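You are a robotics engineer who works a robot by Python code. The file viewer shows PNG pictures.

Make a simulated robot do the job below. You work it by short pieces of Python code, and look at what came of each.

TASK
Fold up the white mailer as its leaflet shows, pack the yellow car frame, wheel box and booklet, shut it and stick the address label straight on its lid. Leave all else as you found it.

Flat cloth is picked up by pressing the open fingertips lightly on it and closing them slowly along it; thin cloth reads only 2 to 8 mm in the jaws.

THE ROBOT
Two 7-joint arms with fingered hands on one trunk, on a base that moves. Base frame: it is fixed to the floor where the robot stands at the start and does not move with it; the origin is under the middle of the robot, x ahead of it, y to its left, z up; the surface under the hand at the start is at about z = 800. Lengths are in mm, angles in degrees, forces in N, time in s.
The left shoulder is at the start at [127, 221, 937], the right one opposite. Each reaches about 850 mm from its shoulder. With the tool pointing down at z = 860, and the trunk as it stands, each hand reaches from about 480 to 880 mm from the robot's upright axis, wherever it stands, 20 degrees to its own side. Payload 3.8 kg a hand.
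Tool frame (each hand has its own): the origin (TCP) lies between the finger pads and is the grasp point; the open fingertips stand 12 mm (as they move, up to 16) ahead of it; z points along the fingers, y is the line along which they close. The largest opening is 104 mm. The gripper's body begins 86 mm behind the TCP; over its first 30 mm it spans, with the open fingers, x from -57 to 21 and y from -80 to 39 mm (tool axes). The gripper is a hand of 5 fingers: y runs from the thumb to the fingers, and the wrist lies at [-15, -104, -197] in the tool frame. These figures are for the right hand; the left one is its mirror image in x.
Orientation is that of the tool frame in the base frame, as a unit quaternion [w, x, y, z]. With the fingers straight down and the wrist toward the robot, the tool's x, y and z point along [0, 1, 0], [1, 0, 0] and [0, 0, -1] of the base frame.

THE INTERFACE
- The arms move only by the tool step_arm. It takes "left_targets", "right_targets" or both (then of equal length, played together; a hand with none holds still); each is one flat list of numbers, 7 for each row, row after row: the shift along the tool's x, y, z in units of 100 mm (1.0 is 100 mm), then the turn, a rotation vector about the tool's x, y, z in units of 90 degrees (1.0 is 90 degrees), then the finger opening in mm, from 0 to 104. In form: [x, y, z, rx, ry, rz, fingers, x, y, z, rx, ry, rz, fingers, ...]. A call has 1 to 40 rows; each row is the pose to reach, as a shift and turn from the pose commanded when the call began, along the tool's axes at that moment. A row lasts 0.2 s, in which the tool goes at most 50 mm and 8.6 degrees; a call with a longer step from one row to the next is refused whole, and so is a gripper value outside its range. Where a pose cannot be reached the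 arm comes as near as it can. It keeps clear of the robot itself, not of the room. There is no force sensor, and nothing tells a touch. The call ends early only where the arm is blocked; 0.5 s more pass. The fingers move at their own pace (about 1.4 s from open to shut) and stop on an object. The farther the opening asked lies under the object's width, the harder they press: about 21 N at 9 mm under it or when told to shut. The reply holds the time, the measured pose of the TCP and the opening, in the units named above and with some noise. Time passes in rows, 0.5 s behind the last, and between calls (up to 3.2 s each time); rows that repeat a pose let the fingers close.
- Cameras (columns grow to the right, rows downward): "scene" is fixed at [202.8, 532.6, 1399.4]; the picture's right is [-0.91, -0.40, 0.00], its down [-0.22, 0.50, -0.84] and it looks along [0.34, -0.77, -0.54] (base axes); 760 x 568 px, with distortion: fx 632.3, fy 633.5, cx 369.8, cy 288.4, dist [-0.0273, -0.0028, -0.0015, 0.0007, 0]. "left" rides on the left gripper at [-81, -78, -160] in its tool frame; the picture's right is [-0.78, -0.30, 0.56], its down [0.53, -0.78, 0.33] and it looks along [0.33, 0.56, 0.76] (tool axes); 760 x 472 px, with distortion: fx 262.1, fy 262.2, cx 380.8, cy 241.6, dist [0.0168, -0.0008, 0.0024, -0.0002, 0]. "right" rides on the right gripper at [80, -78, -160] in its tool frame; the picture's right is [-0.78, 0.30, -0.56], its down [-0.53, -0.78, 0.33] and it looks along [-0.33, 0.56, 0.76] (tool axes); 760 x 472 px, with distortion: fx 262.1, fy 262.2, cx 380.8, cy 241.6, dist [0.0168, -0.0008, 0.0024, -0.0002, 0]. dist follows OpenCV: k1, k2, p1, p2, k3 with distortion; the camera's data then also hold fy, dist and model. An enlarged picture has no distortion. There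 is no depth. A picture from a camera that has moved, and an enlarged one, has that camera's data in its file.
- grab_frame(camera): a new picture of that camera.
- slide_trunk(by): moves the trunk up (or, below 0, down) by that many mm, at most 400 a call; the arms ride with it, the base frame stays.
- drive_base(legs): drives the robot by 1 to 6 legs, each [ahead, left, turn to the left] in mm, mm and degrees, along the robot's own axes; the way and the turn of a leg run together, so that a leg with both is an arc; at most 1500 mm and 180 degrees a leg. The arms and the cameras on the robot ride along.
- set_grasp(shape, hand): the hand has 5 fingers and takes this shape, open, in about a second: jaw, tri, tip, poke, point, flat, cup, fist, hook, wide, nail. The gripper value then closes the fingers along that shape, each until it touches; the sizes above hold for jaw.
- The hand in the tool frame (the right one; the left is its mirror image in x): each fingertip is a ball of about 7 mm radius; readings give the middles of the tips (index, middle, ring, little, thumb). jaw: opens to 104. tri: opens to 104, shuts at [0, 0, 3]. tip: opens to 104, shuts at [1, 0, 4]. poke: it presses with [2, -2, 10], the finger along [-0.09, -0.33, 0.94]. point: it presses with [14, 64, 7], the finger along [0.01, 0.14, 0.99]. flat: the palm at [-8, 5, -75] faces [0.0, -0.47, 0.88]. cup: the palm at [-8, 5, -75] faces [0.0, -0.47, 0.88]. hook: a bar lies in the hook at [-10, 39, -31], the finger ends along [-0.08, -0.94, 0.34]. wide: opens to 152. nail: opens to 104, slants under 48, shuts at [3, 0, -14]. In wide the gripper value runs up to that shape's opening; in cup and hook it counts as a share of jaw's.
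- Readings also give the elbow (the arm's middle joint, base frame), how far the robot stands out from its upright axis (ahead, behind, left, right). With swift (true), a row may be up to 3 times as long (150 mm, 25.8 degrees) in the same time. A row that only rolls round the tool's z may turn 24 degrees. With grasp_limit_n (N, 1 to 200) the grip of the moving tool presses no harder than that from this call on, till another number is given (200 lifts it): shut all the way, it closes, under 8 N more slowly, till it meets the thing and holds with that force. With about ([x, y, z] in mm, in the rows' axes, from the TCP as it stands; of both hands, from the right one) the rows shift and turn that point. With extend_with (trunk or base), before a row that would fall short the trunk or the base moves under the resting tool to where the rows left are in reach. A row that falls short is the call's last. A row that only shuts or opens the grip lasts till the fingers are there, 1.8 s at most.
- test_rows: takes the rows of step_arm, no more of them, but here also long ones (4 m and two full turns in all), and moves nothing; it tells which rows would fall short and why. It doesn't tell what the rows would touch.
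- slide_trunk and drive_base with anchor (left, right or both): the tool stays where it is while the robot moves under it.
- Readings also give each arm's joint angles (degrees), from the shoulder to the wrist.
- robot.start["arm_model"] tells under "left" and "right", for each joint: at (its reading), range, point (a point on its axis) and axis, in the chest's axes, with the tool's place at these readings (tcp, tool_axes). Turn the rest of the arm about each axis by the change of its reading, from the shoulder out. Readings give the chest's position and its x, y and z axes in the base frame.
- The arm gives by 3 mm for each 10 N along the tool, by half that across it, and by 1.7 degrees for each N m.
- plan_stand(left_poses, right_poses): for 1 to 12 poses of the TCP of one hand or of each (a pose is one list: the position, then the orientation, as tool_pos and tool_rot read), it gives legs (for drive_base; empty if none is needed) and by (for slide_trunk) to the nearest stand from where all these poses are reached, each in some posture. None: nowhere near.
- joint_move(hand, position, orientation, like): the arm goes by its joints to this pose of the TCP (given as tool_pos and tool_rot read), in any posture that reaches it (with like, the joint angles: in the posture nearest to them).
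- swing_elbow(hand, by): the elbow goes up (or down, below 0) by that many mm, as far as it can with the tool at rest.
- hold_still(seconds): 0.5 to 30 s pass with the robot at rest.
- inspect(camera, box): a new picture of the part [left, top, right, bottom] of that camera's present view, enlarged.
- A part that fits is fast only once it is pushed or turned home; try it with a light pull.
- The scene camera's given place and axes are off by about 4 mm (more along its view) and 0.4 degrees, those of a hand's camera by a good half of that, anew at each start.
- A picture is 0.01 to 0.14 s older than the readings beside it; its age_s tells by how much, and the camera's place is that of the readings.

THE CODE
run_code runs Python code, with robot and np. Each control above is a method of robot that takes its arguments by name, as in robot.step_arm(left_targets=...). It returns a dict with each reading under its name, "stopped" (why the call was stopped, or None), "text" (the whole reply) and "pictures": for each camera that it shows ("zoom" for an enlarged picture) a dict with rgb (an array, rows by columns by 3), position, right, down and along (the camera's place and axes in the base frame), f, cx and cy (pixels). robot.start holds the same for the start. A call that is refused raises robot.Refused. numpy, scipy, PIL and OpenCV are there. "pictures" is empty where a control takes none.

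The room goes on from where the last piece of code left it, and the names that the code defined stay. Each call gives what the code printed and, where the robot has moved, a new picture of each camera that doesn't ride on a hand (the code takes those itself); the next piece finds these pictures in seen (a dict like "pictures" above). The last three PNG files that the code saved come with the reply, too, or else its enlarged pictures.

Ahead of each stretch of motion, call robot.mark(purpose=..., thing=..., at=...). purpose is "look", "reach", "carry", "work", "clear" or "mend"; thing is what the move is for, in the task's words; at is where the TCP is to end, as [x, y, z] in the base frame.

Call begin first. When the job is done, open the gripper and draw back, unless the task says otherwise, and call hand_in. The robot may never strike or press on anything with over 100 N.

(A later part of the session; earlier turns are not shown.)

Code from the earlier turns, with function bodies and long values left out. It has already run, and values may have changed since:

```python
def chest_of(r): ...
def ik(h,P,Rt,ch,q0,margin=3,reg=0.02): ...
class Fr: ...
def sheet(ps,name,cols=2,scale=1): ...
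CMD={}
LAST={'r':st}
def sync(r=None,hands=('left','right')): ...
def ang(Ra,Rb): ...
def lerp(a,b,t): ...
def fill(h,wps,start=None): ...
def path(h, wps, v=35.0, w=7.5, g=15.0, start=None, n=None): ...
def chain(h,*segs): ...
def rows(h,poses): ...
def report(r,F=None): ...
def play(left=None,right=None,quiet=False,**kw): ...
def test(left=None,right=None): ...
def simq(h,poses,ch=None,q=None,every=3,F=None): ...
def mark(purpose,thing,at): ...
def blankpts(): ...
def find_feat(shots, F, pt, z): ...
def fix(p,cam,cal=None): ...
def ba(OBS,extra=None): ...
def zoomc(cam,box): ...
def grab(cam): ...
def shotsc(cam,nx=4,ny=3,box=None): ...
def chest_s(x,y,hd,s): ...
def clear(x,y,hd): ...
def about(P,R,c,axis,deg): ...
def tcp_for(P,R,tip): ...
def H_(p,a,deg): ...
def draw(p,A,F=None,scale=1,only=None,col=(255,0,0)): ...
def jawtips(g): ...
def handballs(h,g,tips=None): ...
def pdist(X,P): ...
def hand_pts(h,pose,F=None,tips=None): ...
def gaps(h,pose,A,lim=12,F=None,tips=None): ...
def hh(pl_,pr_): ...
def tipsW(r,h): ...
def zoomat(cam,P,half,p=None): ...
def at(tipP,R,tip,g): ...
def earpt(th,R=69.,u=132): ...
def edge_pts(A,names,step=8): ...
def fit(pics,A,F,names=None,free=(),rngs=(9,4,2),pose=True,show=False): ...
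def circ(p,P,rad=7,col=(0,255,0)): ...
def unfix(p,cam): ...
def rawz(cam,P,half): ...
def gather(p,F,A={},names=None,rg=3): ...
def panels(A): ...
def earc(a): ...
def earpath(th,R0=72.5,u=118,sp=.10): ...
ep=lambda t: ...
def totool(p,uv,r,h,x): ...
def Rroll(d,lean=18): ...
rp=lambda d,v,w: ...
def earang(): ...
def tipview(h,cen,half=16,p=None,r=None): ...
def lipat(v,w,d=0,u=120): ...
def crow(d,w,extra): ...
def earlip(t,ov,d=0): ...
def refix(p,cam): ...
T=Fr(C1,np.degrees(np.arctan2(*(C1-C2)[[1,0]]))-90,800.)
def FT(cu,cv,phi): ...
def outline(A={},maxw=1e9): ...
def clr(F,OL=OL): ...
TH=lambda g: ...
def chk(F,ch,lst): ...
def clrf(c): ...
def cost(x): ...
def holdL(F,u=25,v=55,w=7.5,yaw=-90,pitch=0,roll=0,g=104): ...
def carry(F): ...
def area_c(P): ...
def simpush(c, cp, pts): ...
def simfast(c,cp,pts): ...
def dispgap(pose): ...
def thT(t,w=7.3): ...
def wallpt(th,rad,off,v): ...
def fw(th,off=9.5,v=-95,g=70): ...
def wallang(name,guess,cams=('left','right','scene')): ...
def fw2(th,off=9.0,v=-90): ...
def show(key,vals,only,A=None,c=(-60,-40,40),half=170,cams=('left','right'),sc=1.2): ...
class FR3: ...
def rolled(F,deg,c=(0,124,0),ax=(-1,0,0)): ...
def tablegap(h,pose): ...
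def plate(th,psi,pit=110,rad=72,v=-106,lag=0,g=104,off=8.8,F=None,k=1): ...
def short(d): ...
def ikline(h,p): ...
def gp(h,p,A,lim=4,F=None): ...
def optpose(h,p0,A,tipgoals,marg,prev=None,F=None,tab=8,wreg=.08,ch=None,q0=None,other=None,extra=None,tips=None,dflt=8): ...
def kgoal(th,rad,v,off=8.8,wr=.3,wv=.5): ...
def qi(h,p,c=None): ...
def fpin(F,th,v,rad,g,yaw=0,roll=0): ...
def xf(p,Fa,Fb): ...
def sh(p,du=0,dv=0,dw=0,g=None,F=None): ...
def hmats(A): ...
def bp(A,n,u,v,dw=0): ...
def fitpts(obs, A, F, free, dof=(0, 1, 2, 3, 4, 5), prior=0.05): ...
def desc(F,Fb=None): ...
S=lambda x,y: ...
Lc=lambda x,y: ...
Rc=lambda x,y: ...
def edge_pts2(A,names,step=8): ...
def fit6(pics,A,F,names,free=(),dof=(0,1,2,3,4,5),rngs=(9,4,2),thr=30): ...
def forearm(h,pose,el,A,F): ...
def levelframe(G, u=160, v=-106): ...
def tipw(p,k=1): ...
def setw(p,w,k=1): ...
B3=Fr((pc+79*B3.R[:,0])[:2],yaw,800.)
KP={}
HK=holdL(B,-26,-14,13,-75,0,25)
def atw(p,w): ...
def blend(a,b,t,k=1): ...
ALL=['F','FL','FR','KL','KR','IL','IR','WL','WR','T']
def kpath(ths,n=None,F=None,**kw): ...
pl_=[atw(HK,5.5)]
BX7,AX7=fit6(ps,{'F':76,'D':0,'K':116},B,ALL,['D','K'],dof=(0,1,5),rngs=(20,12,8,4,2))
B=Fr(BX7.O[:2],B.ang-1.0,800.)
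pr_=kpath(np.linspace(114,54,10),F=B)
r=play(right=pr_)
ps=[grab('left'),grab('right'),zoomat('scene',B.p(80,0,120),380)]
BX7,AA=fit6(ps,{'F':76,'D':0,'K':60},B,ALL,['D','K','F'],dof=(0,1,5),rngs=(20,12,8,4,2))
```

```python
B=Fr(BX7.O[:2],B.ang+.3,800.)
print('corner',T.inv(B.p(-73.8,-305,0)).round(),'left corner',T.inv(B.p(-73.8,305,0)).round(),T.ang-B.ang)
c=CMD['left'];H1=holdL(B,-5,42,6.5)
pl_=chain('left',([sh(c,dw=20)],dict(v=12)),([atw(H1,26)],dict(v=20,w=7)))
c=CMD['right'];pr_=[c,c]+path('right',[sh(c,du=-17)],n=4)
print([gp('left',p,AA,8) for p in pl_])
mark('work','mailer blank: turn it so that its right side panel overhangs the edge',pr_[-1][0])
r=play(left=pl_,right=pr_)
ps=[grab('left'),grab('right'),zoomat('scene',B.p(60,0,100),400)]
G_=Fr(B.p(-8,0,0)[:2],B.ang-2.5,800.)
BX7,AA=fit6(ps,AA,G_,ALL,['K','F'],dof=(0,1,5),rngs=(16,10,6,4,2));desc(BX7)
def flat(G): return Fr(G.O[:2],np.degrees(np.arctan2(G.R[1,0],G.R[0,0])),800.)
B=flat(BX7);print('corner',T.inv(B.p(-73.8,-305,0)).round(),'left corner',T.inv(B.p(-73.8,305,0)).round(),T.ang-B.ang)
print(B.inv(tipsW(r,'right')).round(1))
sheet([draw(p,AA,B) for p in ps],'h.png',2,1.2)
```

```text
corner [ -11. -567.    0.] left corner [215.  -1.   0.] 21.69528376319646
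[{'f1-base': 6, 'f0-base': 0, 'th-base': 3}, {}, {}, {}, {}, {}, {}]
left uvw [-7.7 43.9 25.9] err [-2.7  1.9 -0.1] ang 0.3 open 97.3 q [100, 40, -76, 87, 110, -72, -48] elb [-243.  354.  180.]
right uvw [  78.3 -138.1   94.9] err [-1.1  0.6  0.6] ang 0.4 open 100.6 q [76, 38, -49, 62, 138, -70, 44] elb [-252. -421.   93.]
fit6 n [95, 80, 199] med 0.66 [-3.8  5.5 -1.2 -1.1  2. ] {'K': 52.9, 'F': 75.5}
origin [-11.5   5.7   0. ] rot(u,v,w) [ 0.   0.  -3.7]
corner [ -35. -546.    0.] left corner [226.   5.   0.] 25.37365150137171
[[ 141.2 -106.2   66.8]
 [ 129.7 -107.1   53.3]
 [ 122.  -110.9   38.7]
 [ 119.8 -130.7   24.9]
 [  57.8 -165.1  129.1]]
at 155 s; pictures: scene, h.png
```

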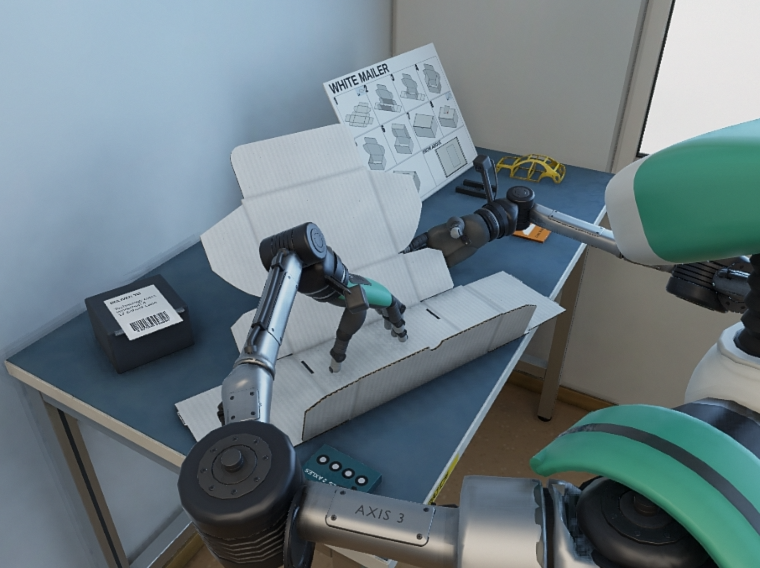

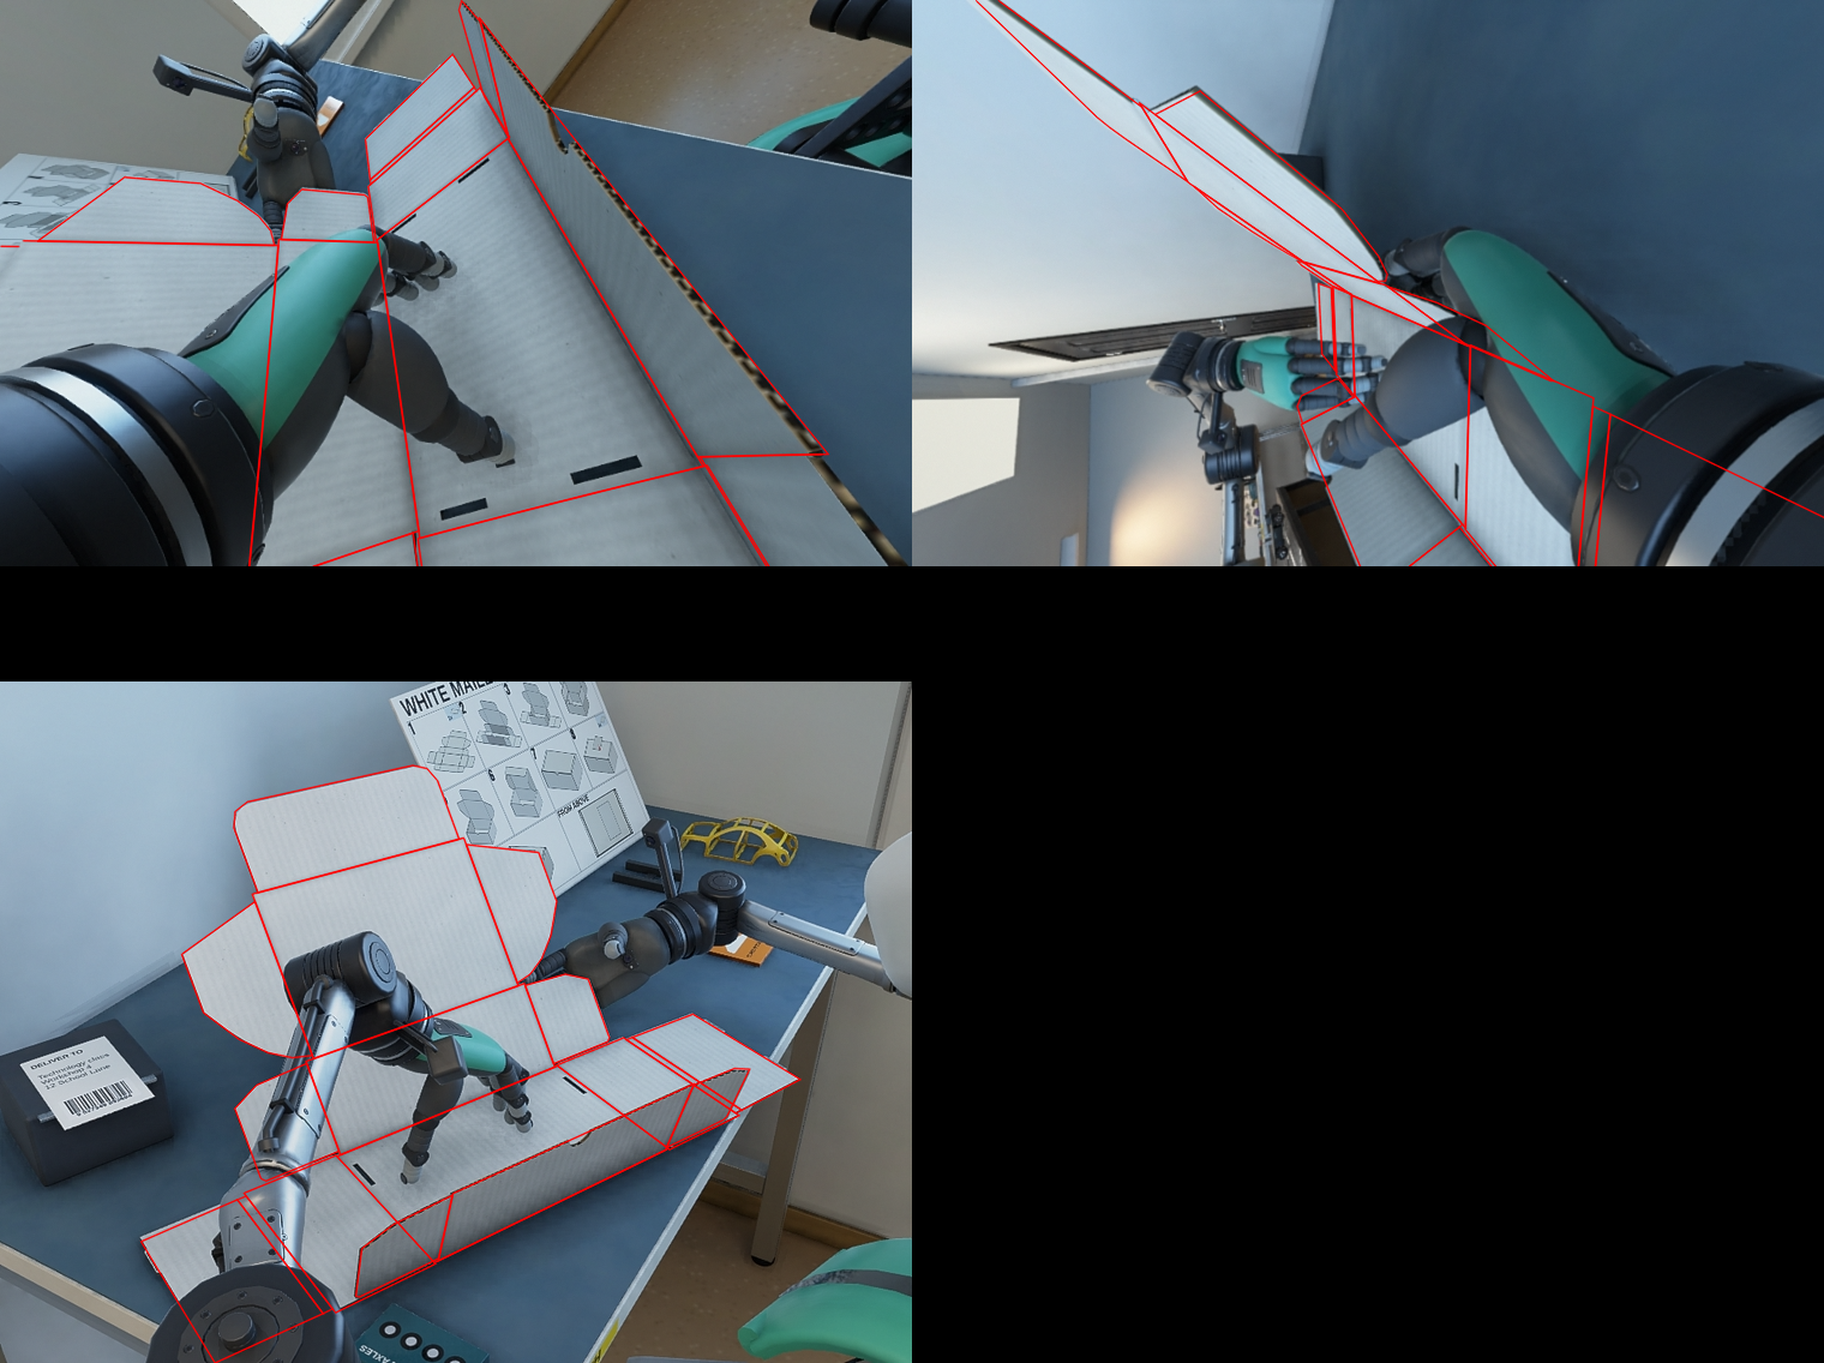

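```python
def earframe(wall,side,th):
    # wall +1 back, -1 front; side +1 left, -1 right
    t=np.radians(th);er=np.array([wall*np.cos(t),0,np.sin(t)]);n=np.array([-wall*np.sin(t),0,np.cos(t)]);s=np.array([0,side,0.])
    return np.array([wall*79.3,side*121,1.6]),er,n,s
def eargoal(wall,side,th,e,r,l,off=8.8,wr=.3,wl=.6):
    O,er,n,s=earframe(wall,side,th);e=np.radians(e);t=s*np.cos(e)+n*np.sin(e);m=s*np.sin(e)-n*np.cos(e)
    return O+r*er+l*t+off*m,np.array([3*m,wl*t,wr*er])
def tippose(h,P,R,g,k): return (B.p(P)-R@(jawtips(g)[k]*([-1,1,1] if h=='left' else 1)),R,g)
EP=[];prev=CMD['right'];q=np.array(LAST['r']['right_joint angles'],float);ch=chest_of(LAST['r'])
Rn=xf(KP[65],B3,B)[1];H1=holdL(B,0,45,7)
for e,th,l in((0,53,40),(20,60,52),(45,61,54),(70,57,54),(90,52,54),(110,47,54),(125,44,54)):
    Pg,Wt=eargoal(1,-1,th,e,58,l,off=10 if e==0 else 8.8)
    p0=tippose('right',Pg,Rn if e>0 else lerp(prev,(prev[0],Rn,104),.5)[1],104,1)
    A={'F':75.5,'K':th,'KR':e}
    p=optpose('right',p0,A,[(1,Pg,Wt)],{'K':3,'D':3,'KR':-.5,'WR':6},tab=12,wreg=.5)
    q,e_,a,el=ik('right',p[0],p[1],ch,q)
    print(e,tablegap('right',p),gp('right',p,A,8),'tip',tipw(p).round(),'step %.0f'%ang(p[1],prev[1]),q.round().astype(int).tolist(),round(e_+3*a),hh(H1,p)[0]);prev=p;EP.append(p)
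```

```text
0 (10, 'f3') {'f2-KR': 5, 'f1-KR': 1, 'f0-KR': 0} tip [ 127. -161.   49.] step 8 [76, 44, -48, 62, 136, -74, 39] 0 158
20 (15, 'f3') {'f2-KR': 5, 'f1-KR': 0, 'f0-KR': -2} tip [ 100. -173.   57.] step 7 [68, 50, -44, 72, 140, -70, 33] 0 158
45 (27, 'f3') {'f2-KR': 6, 'f1-KR': 0, 'f0-KR': -2} tip [  79. -165.   68.] step 0 [66, 54, -43, 80, 141, -67, 35] 0 146
70 (35, 'f3') {'f2-KR': 6, 'f1-KR': 0, 'f0-KR': -2} tip [  71. -148.   76.] step 0 [66, 55, -43, 85, 141, -63, 37] 0 128
90 (39, 'f3') {'f2-KR': 5, 'f1-KR': 0, 'f0-KR': -1} tip [  72. -130.   81.] step 0 [67, 53, -44, 85, 139, -61, 39] 0 113
110 (39, 'f3') {'f2-KR': 2, 'f1-KR': 0, 'f0-KR': 0} tip [  80. -111.   81.] step 0 [69, 50, -46, 84, 138, -60, 40] 0 98
125 (36, 'f3') {'f2-KR': -1, 'f1-KR': 0, 'f0-KR': 2} tip [ 87. -97.  77.] step 0 [70, 48, -47, 82, 136, -60, 40] 0 87
at 155 s; pictures: none, as the robot has not moved
```

```python
pl_=path('left',[atw(H1,13),H1],v=8)
pr_=path('right',EP,v=16,w=6)
pr_=[CMD['right']]*1+pr_+[pr_[-1]]
mark('work','right back ear: fold it in',pr_[-1][0])
r=play(left=pl_,right=pr_)
ps=[grab('left'),grab('right'),zoomat('scene',B.p(60,-100,60),200)]
A={**AA,'K':47,'KR':120}
sheet([draw(p,A,B,only=['K','KR','base','WR']) for p in ps],'h0.png',2,1.0)
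back=sh(EP[2],dv=-22,du=-8,dw=6)
mark('clear','right back ear',back[0])
r=play(right=path('right',[EP[4],back],v=25))
ps=[grab('left'),grab('right'),zoomat('scene',B.p(60,0,100),400),zoomat('scene',B.p(60,-100,60),200)]
BX7,AA=fit6(ps,{**AA,'K':51,'KR':58},B,['F','FL','FR','KL','IL','IR','WL','WR','T'],['K','F'],dof=(0,1,5),rngs=(16,10,6,4,2));desc(BX7)
ims=[]
for p in ps:
    q=dict(p)
    for a,col in zip((50,60,70),((255,0,0),(0,255,0),(0,0,255))): q['rgb']=draw(q,{**AA,'KR':a},BX7,only=['K','KR','base','WR'],col=col)
    ims.append(q['rgb'])
sheet(ims,'h.png',2,1.2)
```

```text
left uvw [-1.3 43.3 12.9] err [-1.3 -1.7  5.9] ang 1.5 open 94.4 q [98, 41, -75, 87, 111, -73, -54] elb [-262.  335.  169.]
right uvw [  45.1 -125.5  113.1] err [-2.8  1.4  0.8] ang 0.5 open 102.5 q [70, 48, -48, 83, 137, -59, 40] elb [-246. -484.   95.]
left uvw [-1.2 42.8 13. ] err [-1.2 -2.2  6. ] ang 1.5 open 94.4 q [98, 41, -75, 87, 112, -73, -54] elb [-262.  335.  169.]
right uvw [  30.4 -216.9  108.5] err [-2.2  0.2 -0.3] ang 0.4 open 102.5 q [65, 58, -43, 82, 144, -67, 34] elb [-282. -524.  105.]
fit6 n [49, 103, 191, 70] med 0.63 [-0.5  0.8 -0.2 -4.6 -1.9] {'K': 46.4, 'F': 73.6}
origin [-0.5  0.8  0. ] rot(u,v,w) [ 0.   0.  -0.2]
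at 162 s; pictures: scene, h0.png, h.png
```

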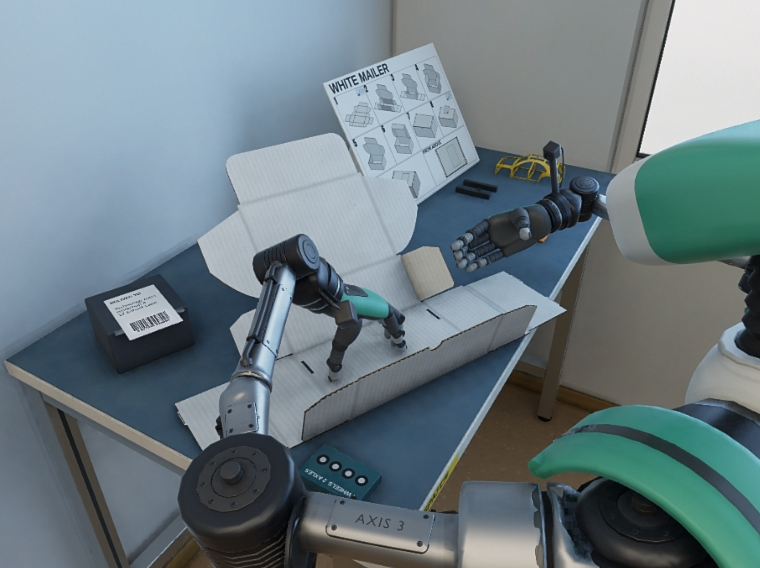

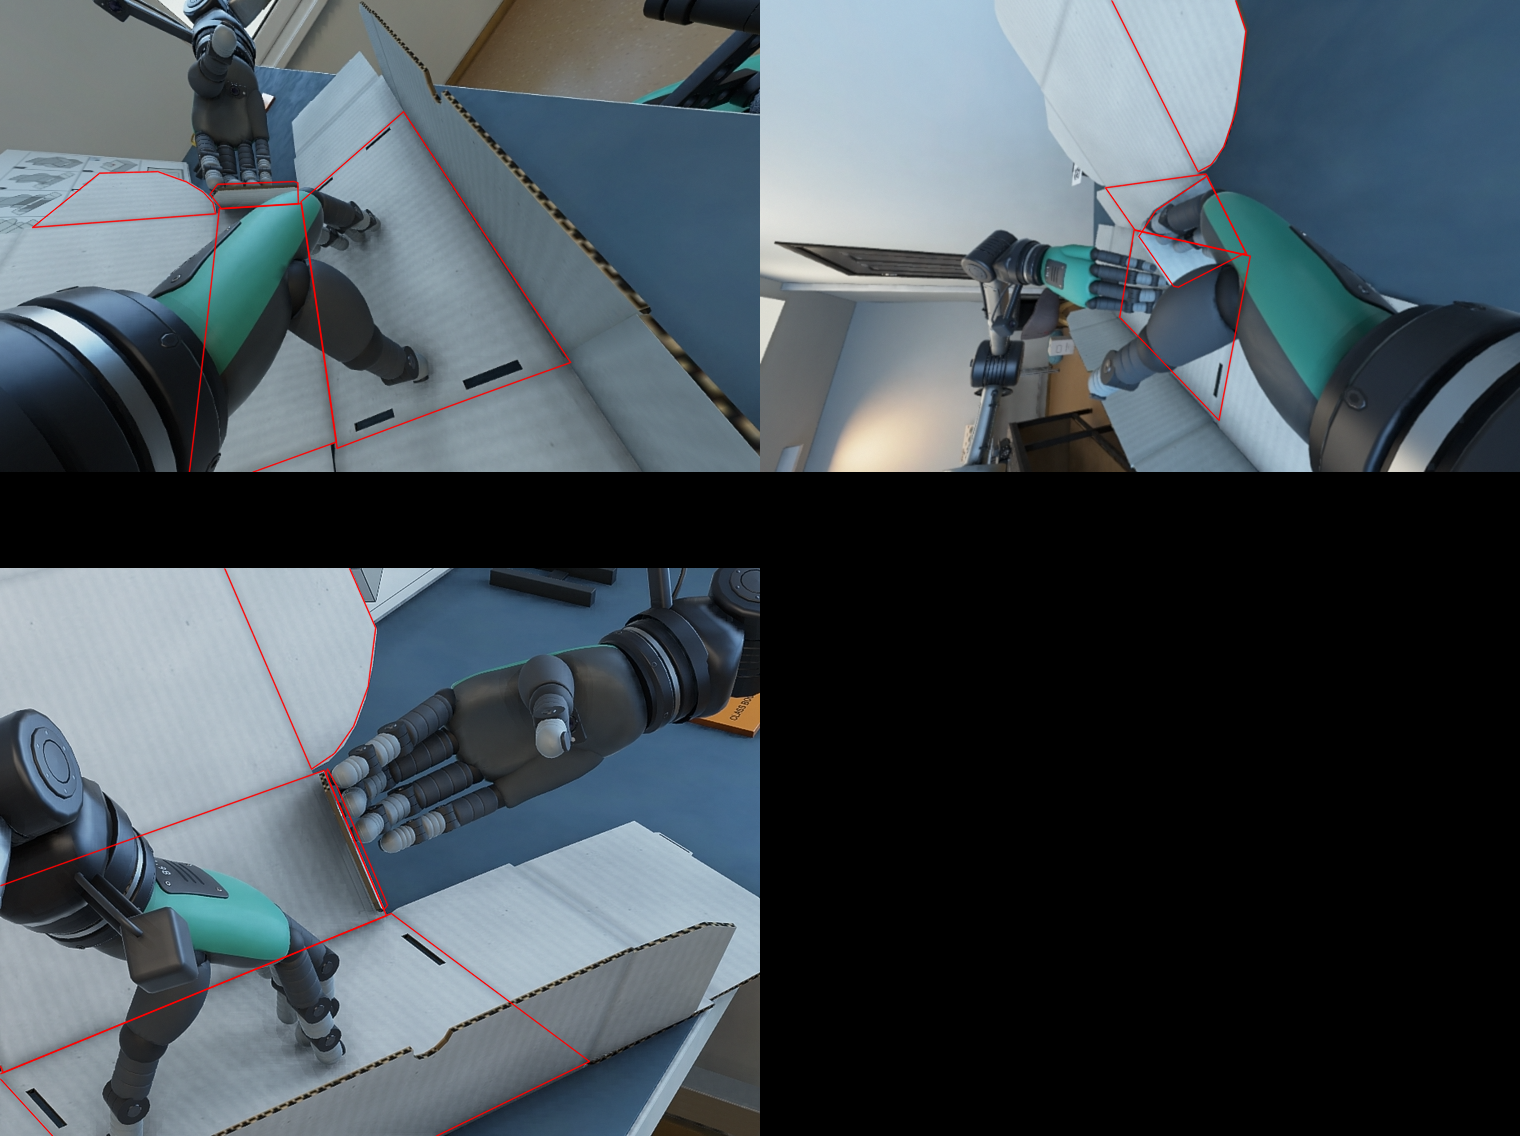

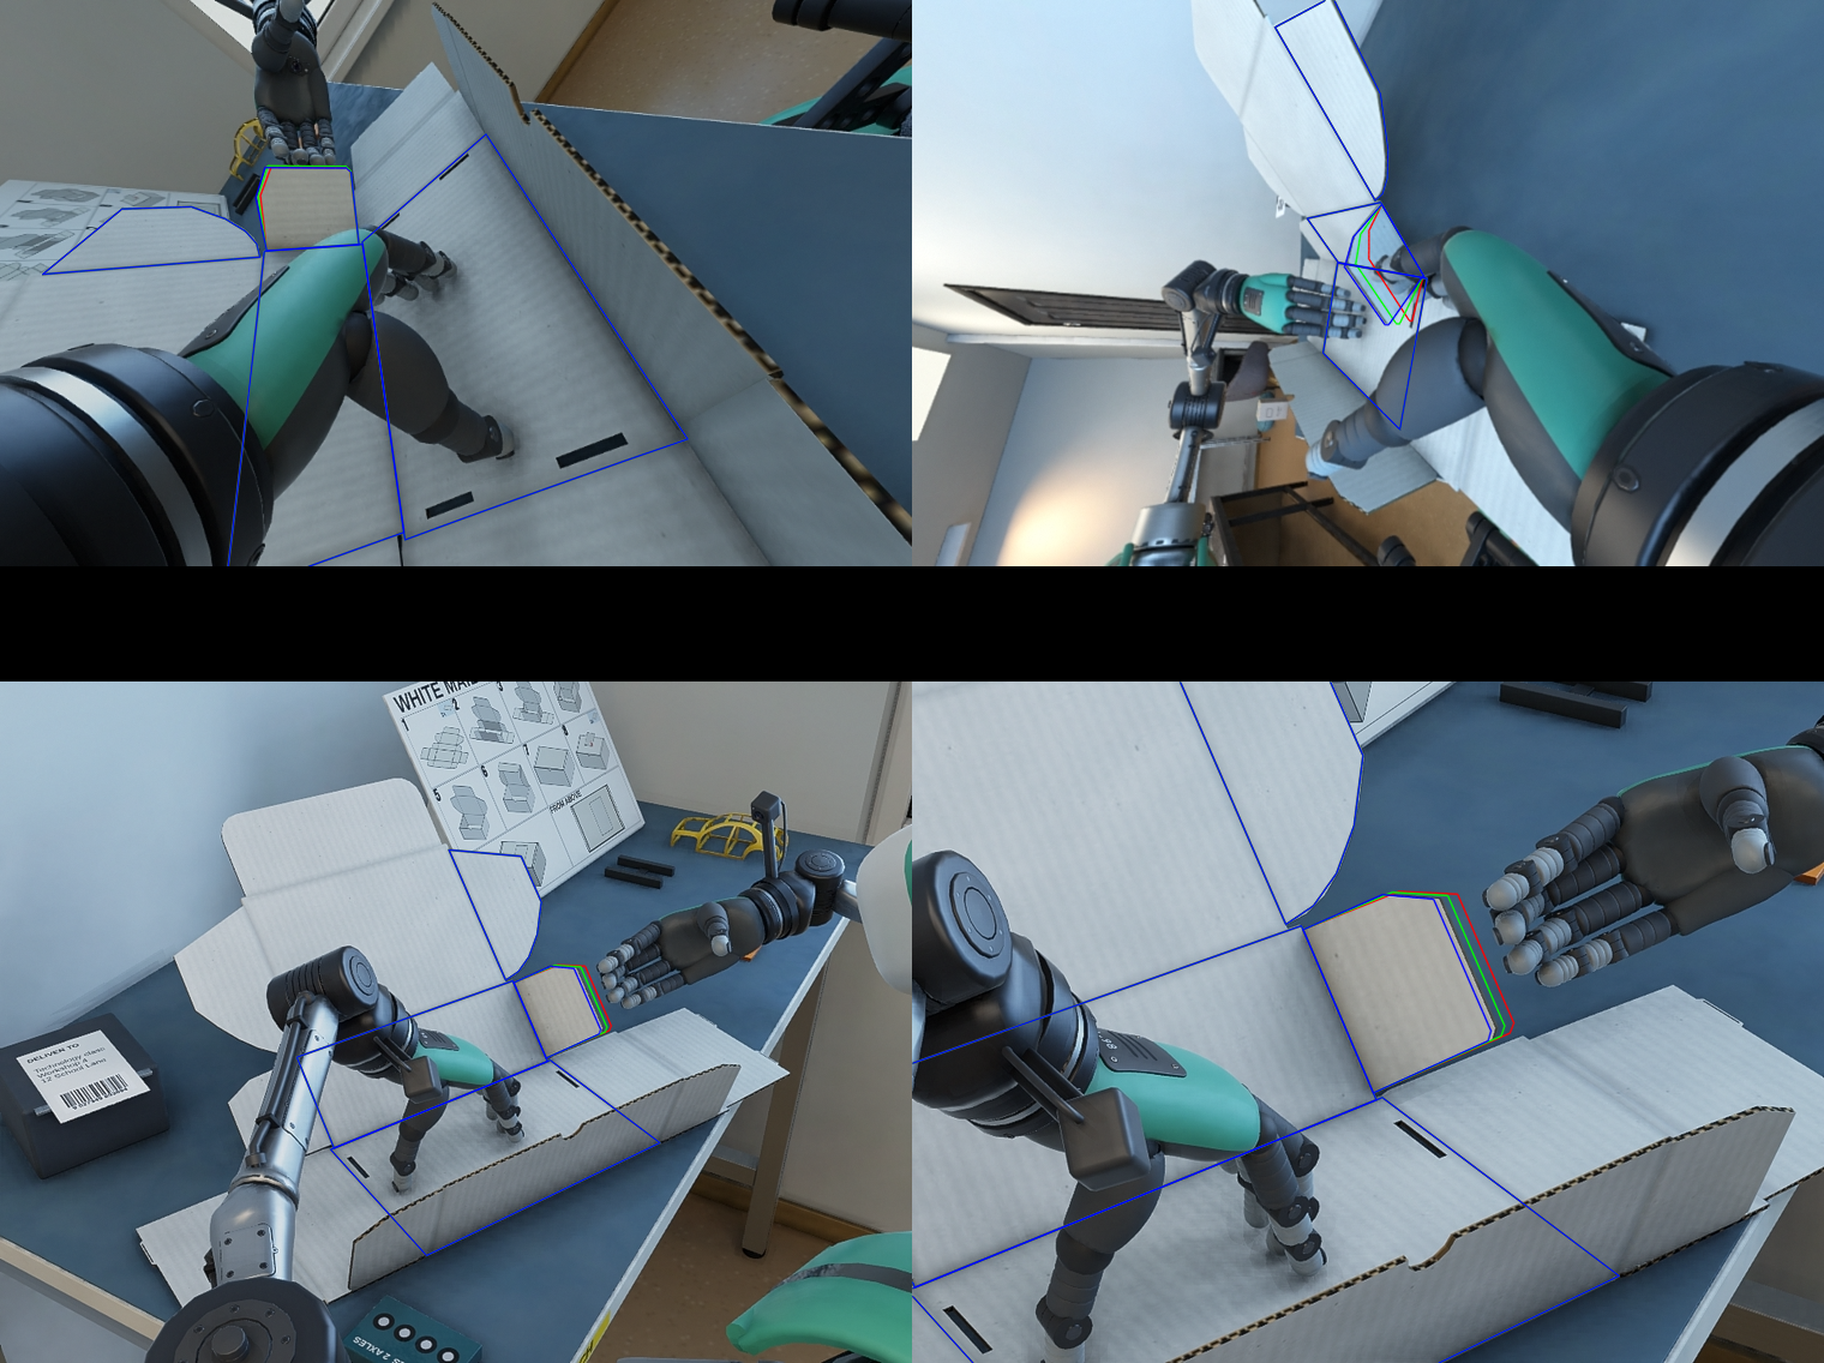

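```python
B=flat(BX7);AA.update({'KR':69,'F':74.5})
ch=chest_of(LAST['r']);q=np.array(LAST['r']['right_joint angles'],float)
FE=[];prev=CMD['right']
for e,th,l,off,yaw,pit in((0,74.5,54,24,58,36),(0,75,54,9,58,36),(20,84,55,8.8,58,36),(45,84,55,8.8,62,36),(70,80,55,8.8,66,36),(90,75,55,8.8,72,36),(110,70,55,8.8,78,34),(130,65,55,8.8,84,30)):
    Pg,Wt=eargoal(-1,-1,th,e,56,l,off=off)
    p=tippose('right',Pg,B.ori(yaw,pit),60,4);A={**AA,'F':th,'FR':e}
    q,e_,a,el=ik('right',p[0],p[1],ch,q)
    print(e,tablegap('right',p),gp('right',p,A,10),'tip',tipw(p,4).round(),'step %.0f'%ang(p[1],prev[1]),q.round().astype(int).tolist(),round(e_+3*a),hh(CMD['left'],p)[0]);prev=p;FE.append(p)
c=CMD['right']
via1=(B.p(-30,-240,135),lerp(c,FE[0],.45)[1],85.);via2=sh(FE[0],du=-2,dv=-25,dw=40)
via2=(via2[0],lerp(c,FE[0],.88)[1],62.)
ap=path('right',[via1,via2,FE[0]],v=30,w=8.3)
print(len(ap),[(tablegap('right',p)[0],gp('right',p,AA,12)) for p in ap])
test(right=ap+path('right',FE[1:],start=FE[0],v=16,w=6));simq('right',ap);
```

```text
0 (41, 'th') {'f0-F': 5, 'f0-FR': 6} tip [-117. -175.   49.] step 110 [13, 61, 4, 141, 85, -39, -14] 14 132
0 (45, 'th') {'th-FR': -1} tip [-102. -175.   53.] step 0 [16, 61, 2, 141, 81, -39, -10] 1 126
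20 (50, 'th') {'th-FR': -1} tip [ -75. -176.   58.] step 0 [25, 59, -5, 136, 81, -41, -12] 0 116
45 (53, 'th') {'th-FR': -1} tip [ -53. -166.   61.] step 4 [35, 54, -11, 129, 86, -46, -19] 0 101
70 (57, 'th') {'th-FR': -1} tip [ -41. -148.   65.] step 4 [42, 49, -16, 124, 88, -50, -22] 0 85
90 (62, 'th') {'th-FR': -1} tip [ -41. -130.   70.] step 6 [47, 45, -20, 120, 92, -54, -27] 0 69
110 (65, 'th') {'th-FR': -1} tip [ -47. -110.   73.] step 6 [52, 42, -24, 117, 94, -59, -29] 0 51
130 (65, 'th') {'th-FR': -1} tip [-60. -92.  73.] step 7 [58, 39, -28, 115, 94, -65, -29] 0 33
14 [(44, {}), (56, {}), (67, {}), (78, {}), (90, {}), (103, {}), (110, {}), (107, {}), (100, {}), (94, {}), (89, {}), (84, {}), (66, {}), (41, {'f0-F': 5, 'f0-FR': 6})]
right hand would fall short: row 14 (row 14: joint 4 at its end (1 is at the shoulder); short by 6.0 mm and 2.0 degrees; another posture of the arm reaches the last pose; with extend_with the robot looks for a place from which the rows are in reach)
right fingertips at the last pose, as now bent (base frame): [[418.0, -132.0, 920.0], [433.0, -140.0, 920.0], [445.0, -151.0, 924.0], [450.0, -170.0, 939.0], [360.0, -216.0, 863.0]]
0 [65, 60, -41, 85, 142, -67, 29] 0.0 0.0 [-285. -529.  110.]
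3 [61, 69, -36, 96, 139, -62, 15] 0.0 0.0 [-315. -554.  133.]
6 [55, 80, -31, 110, 139, -52, -2] 0.0 0.0 [-354. -578.  170.]
9 [52, 93, -32, 127, 140, -32, -19] 0.0 0.0 [-391. -589.  219.]
12 [45, 98, -31, 141, 126, -14, -28] 2.7 0.8 [-401. -589.  240.]
13 [35, 91, -25, 141, 102, -12, -18] 7.5 2.3 [-385. -588.  207.]
at 164 s; pictures: scene
```

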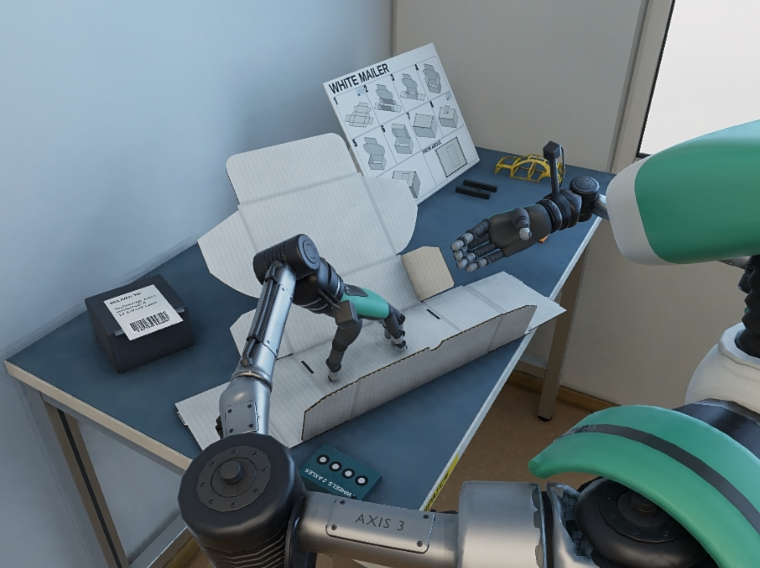

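```python
ch=chest_of(LAST['r']);q=np.array(LAST['r']['right_joint angles'],float)
FE=[]
for e,th,l,off,yaw,pit in((0,74.5,54,20,70,40),(0,75,54,9,70,40),(20,82,55,8.8,70,40),(45,82,55,8.8,70,39),(70,79,55,8.8,72,38),(90,75,55,8.8,75,37),(110,71,55,8.8,79,35),(128,68,55,8.8,84,32)):
    Pg,Wt=eargoal(-1,-1,th,e,60,l,off=off)
    p=tippose('right',Pg,B.ori(yaw,pit),60,4);A={**AA,'F':th,'FR':e}
    print(e,gp('right',p,A,10),hh(CMD['left'],p)[0]);FE.append(p)
c=CMD['right']
via1=(B.p(-25,-240,135),lerp(c,FE[0],.45)[1],85.);via2=sh(FE[0],du=0,dv=-22,dw=36)
via2=(via2[0],lerp(c,FE[0],.88)[1],62.)
ap=path('right',[via1,via2,FE[0]],v=30,w=8.3)
print([gp('right',p,AA,10) for p in ap])
pr_=ap+path('right',FE[1:],start=FE[0],v=16,w=6);pr_+=[pr_[-1]]
t=test(right=pr_)
if t.startswith('every'):
    mark('work','right front ear: fold it in',pr_[-1][0])
    r=play(right=pr_)
    ps=[grab('left'),grab('right'),zoomat('scene',B.p(-60,-100,60),200)]
    A={**AA,'F':70,'FR':125}
    sheet([draw(p,A,B,only=['F','FR','base','KR']) for p in ps],'h0.png',2,1.0)
```

```text
0 {'f0-F': 6, 'f0-FR': 8} 135
0 {'th-FR': -1} 131
20 {'th-FR': -1} 122
45 {'th-FR': -1} 107
70 {'th-FR': -1} 89
90 {'th-FR': -1} 72
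110 {'th-FR': -1} 53
128 {'th-FR': -1} 37
[{}, {}, {}, {}, {}, {}, {}, {}, {}, {}, {}, {}, {'th-FR': 10}, {'f0-F': 6, 'f0-FR': 8}]
every row is in reach
right fingertips at the last pose, as now bent (base frame): [[419.0, -136.0, 926.0], [433.0, -145.0, 926.0], [445.0, -156.0, 930.0], [450.0, -175.0, 944.0], [362.0, -219.0, 865.0]]
left uvw [-1.9 43.4 13.7] err [-2.2 -0.8  6.7] ang 1.5 open 94.6 q [98, 41, -76, 87, 112, -72, -54] elb [-260.  332.  172.]
right uvw [-54.3 -63.7  99.4] err [-1.  -0.4  1.7] ang 0.3 open 59.6 q [73, 54, -48, 115, 111, -48, -36] elb [-252. -504.  113.]
at 172 s; pictures: scene, h0.png
```

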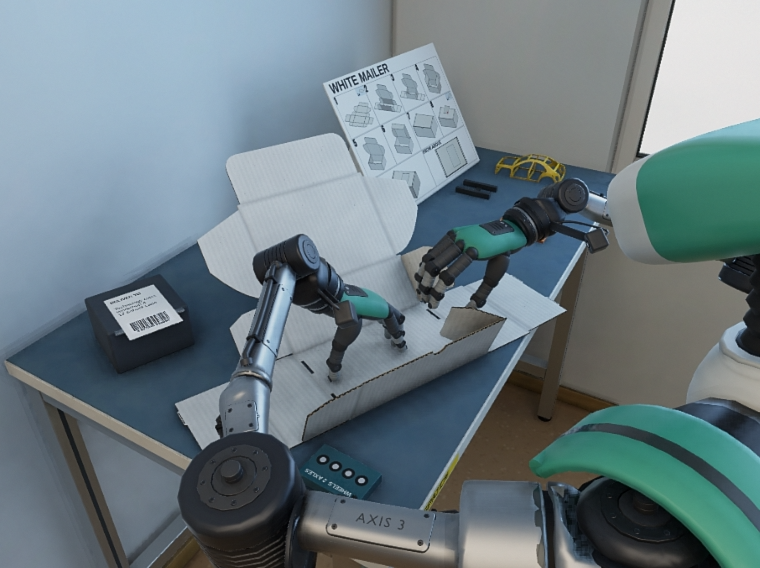

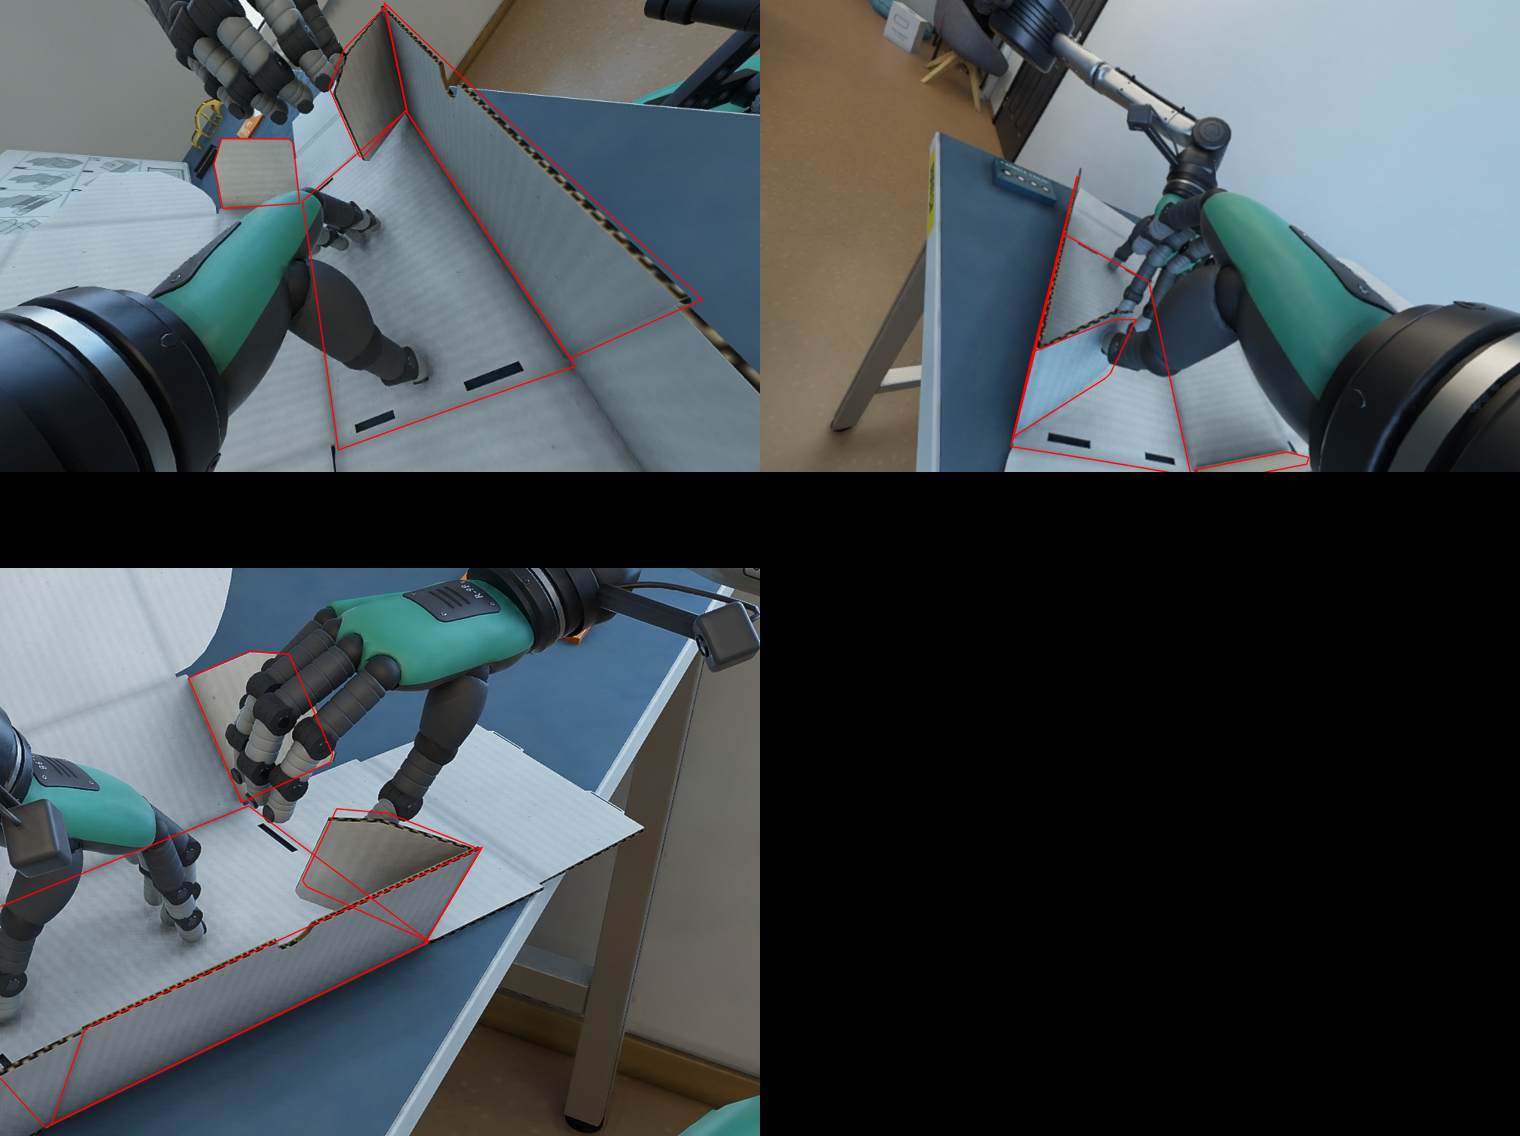

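```python
def chainpt(S,P,I,d,off=8.8,side=-1):
    # point d mm along the inner panel from its crease, off mm outside it -> (v,w)
    a=np.radians([S,S+P,S+P+I]);p=np.array([124.5,1.6])+88.3*np.array([np.cos(a[0]),np.sin(a[0])])+8*np.array([np.cos(a[1]),np.sin(a[1])])
    t=np.array([np.cos(a[2]),np.sin(a[2])]);n=np.array([t[1],-t[0]]);p=p+d*t+off*n
    return side*p[0],p[1]
PH=[(0,0,0,75,14,-63,72,58,60),(6,1,1,74,8.8,-62,72,58,60),(18,4,3,68,8.8,-56,74,56,60),(32,8,7,60,8.8,-46,78,50,60),(48,13,11,54,8.8,-34,82,40,60),(64,19,16,52,8.8,-24,86,28,58),(80,26,22,52,8.8,-18,88,16,54),(92,33,28,52,8.8,-14,88,6,48),(96,41,36,52,8.8,-12,88,0,44)]
SP=[];ch=chest_of(LAST['r']);q=np.array(LAST['r']['right_joint angles'],float)
for S_,P_,I_,d,off,u,yaw,pit,g in PH:
    v,w=chainpt(S_,P_,I_,d,off);p=tippose('right',(u,v,w),B.ori(yaw,pit),g,4)
    e=max(72,min(S_,96)) if S_>60 else 72
    A={**AA,'F':73,'FR':e,'KR':e,'SR':S_,'PR':P_,'IR':I_}
    q,e_,a,el=ik('right',p[0],p[1],ch,q)
    print(S_,round(v),round(w),tablegap('right',p),gp('right',p,A,10),q.round().astype(int).tolist(),round(e_+3*a),hh(CMD['left'],p)[0],B.inv(el).round());SP.append(p)
X,Rr,N=hand_pts('right',SP[0],F=T);m=X[:,2]-Rr<3;print('table edge gap',(-X[m,0]-Rr[m]).min())
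```

```text
0 -296 -12 (-20, 'th') {'th-IR': -4} [9, 34, 20, 107, 127, -72, -75] 0 232 [-434. -472.  -30.]
6 -295 13 (5, 'th') {'th-IR': -7} [10, 36, 21, 109, 128, -71, -71] 0 232 [-428. -478.  -24.]
18 -281 53 (45, 'th') {'th-IR': -5} [15, 40, 18, 111, 127, -69, -64] 0 224 [-404. -493.  -10.]
32 -253 91 (83, 'th') {'th-IR': -1} [28, 47, 9, 112, 124, -68, -55] 0 203 [-358. -507.   18.]
48 -213 123 (115, 'th') {'th-IR': -1} [48, 47, -6, 110, 115, -71, -43] 0 168 [-295. -499.   49.]
64 -165 142 (134, 'th') {'th-IR': -1} [68, 41, -21, 104, 105, -79, -33] 0 122 [-232. -463.   80.]
80 -113 143 (135, 'th') {'th-IR': -1} [81, 32, -34, 99, 95, -85, -27] 0 72 [-189. -417.  110.]
92 -74 128 (120, 'th') {'th-IR': -1} [87, 25, -42, 93, 88, -88, -24] 0 30 [-169. -380.  129.]
96 -59 110 (101, 'f1') {'th-IR': -1} [89, 22, -47, 90, 85, -90, -23] 0 4 [-162. -361.  136.]
table edge gap 14.873766738001077
at 172 s; pictures: none, as the robot has not moved
```

```python
o1=tippose('right',(-48,-135,78),B.ori(80,38),60,4);o2=tippose('right',(-56,-250,58),B.ori(75,50),60,4)
o3=tippose('right',(-68,-322,14),B.ori(72,58),60,4);o4=tippose('right',(-68,-320,-16),B.ori(72,58),60,4)
S0=tippose('right',(-63,-297,-17),B.ori(72,58),60,4)
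pr_=chain('right',([o1,o2,o3],dict(v=32)),([o4,S0],dict(v=15)))
print([gp('right',p,{**AA,'FR':75},6) for p in pr_])
t=test(right=pr_)
if t.startswith('every'):
    mark('reach','right side panel',S0[0])
    r=play(right=pr_)
    tw=tipsW(r,'right');print(B.inv(tw[4]))
    ps=[grab('left'),grab('right'),zoomat('scene',B.p(60,0,100),400),zoomat('right',tw[4],60)]
    BX7,AA=fit6(ps[:3],{**AA,'FR':75},B,['F','FL','FR','KL','IL','IR','WL','WR','T'],['K','F','FR'],dof=(0,1,5),rngs=(8,6,4,2));desc(BX7)
    sheet([draw(p,AA,BX7) for p in ps],'h.png',2,1.2)
```

```text
[{'th-FR': -8}, {}, {}, {}, {}, {}, {}, {}, {}, {}, {}, {'th-IR': 0}]
every row is in reach
right fingertips at the last pose, as now bent (base frame): [[289.0, -342.0, 846.0], [300.0, -355.0, 846.0], [308.0, -369.0, 849.0], [311.0, -387.0, 856.0], [262.0, -372.0, 783.0]]
left uvw [-1.9 43.8 13.6] err [-2.2 -0.4  6.6] ang 1.5 open 99.0 q [98, 41, -76, 87, 112, -72, -54] elb [-262.  333.  172.]
right uvw [ -56.5 -281.6   15.4] err [ 0.9 -1.8 -1.1] ang 0.3 open 60.5 q [5, 44, 16, 106, 137, -66, -82] elb [-439. -509.   -0.]
[ -61.6904547  -298.51637125  -18.48723931]
fit6 n [66, 34, 174] med 0.48 [ 0.8 -1.1 -0.1 -0.8 -6.4 -1.4] {'K': 45.6, 'F': 68.1, 'FR': 73.6}
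origin [ 0.8 -1.1  0. ] rot(u,v,w) [ 0.   0.  -0.1]
at 176 s; pictures: scene, h.png
```

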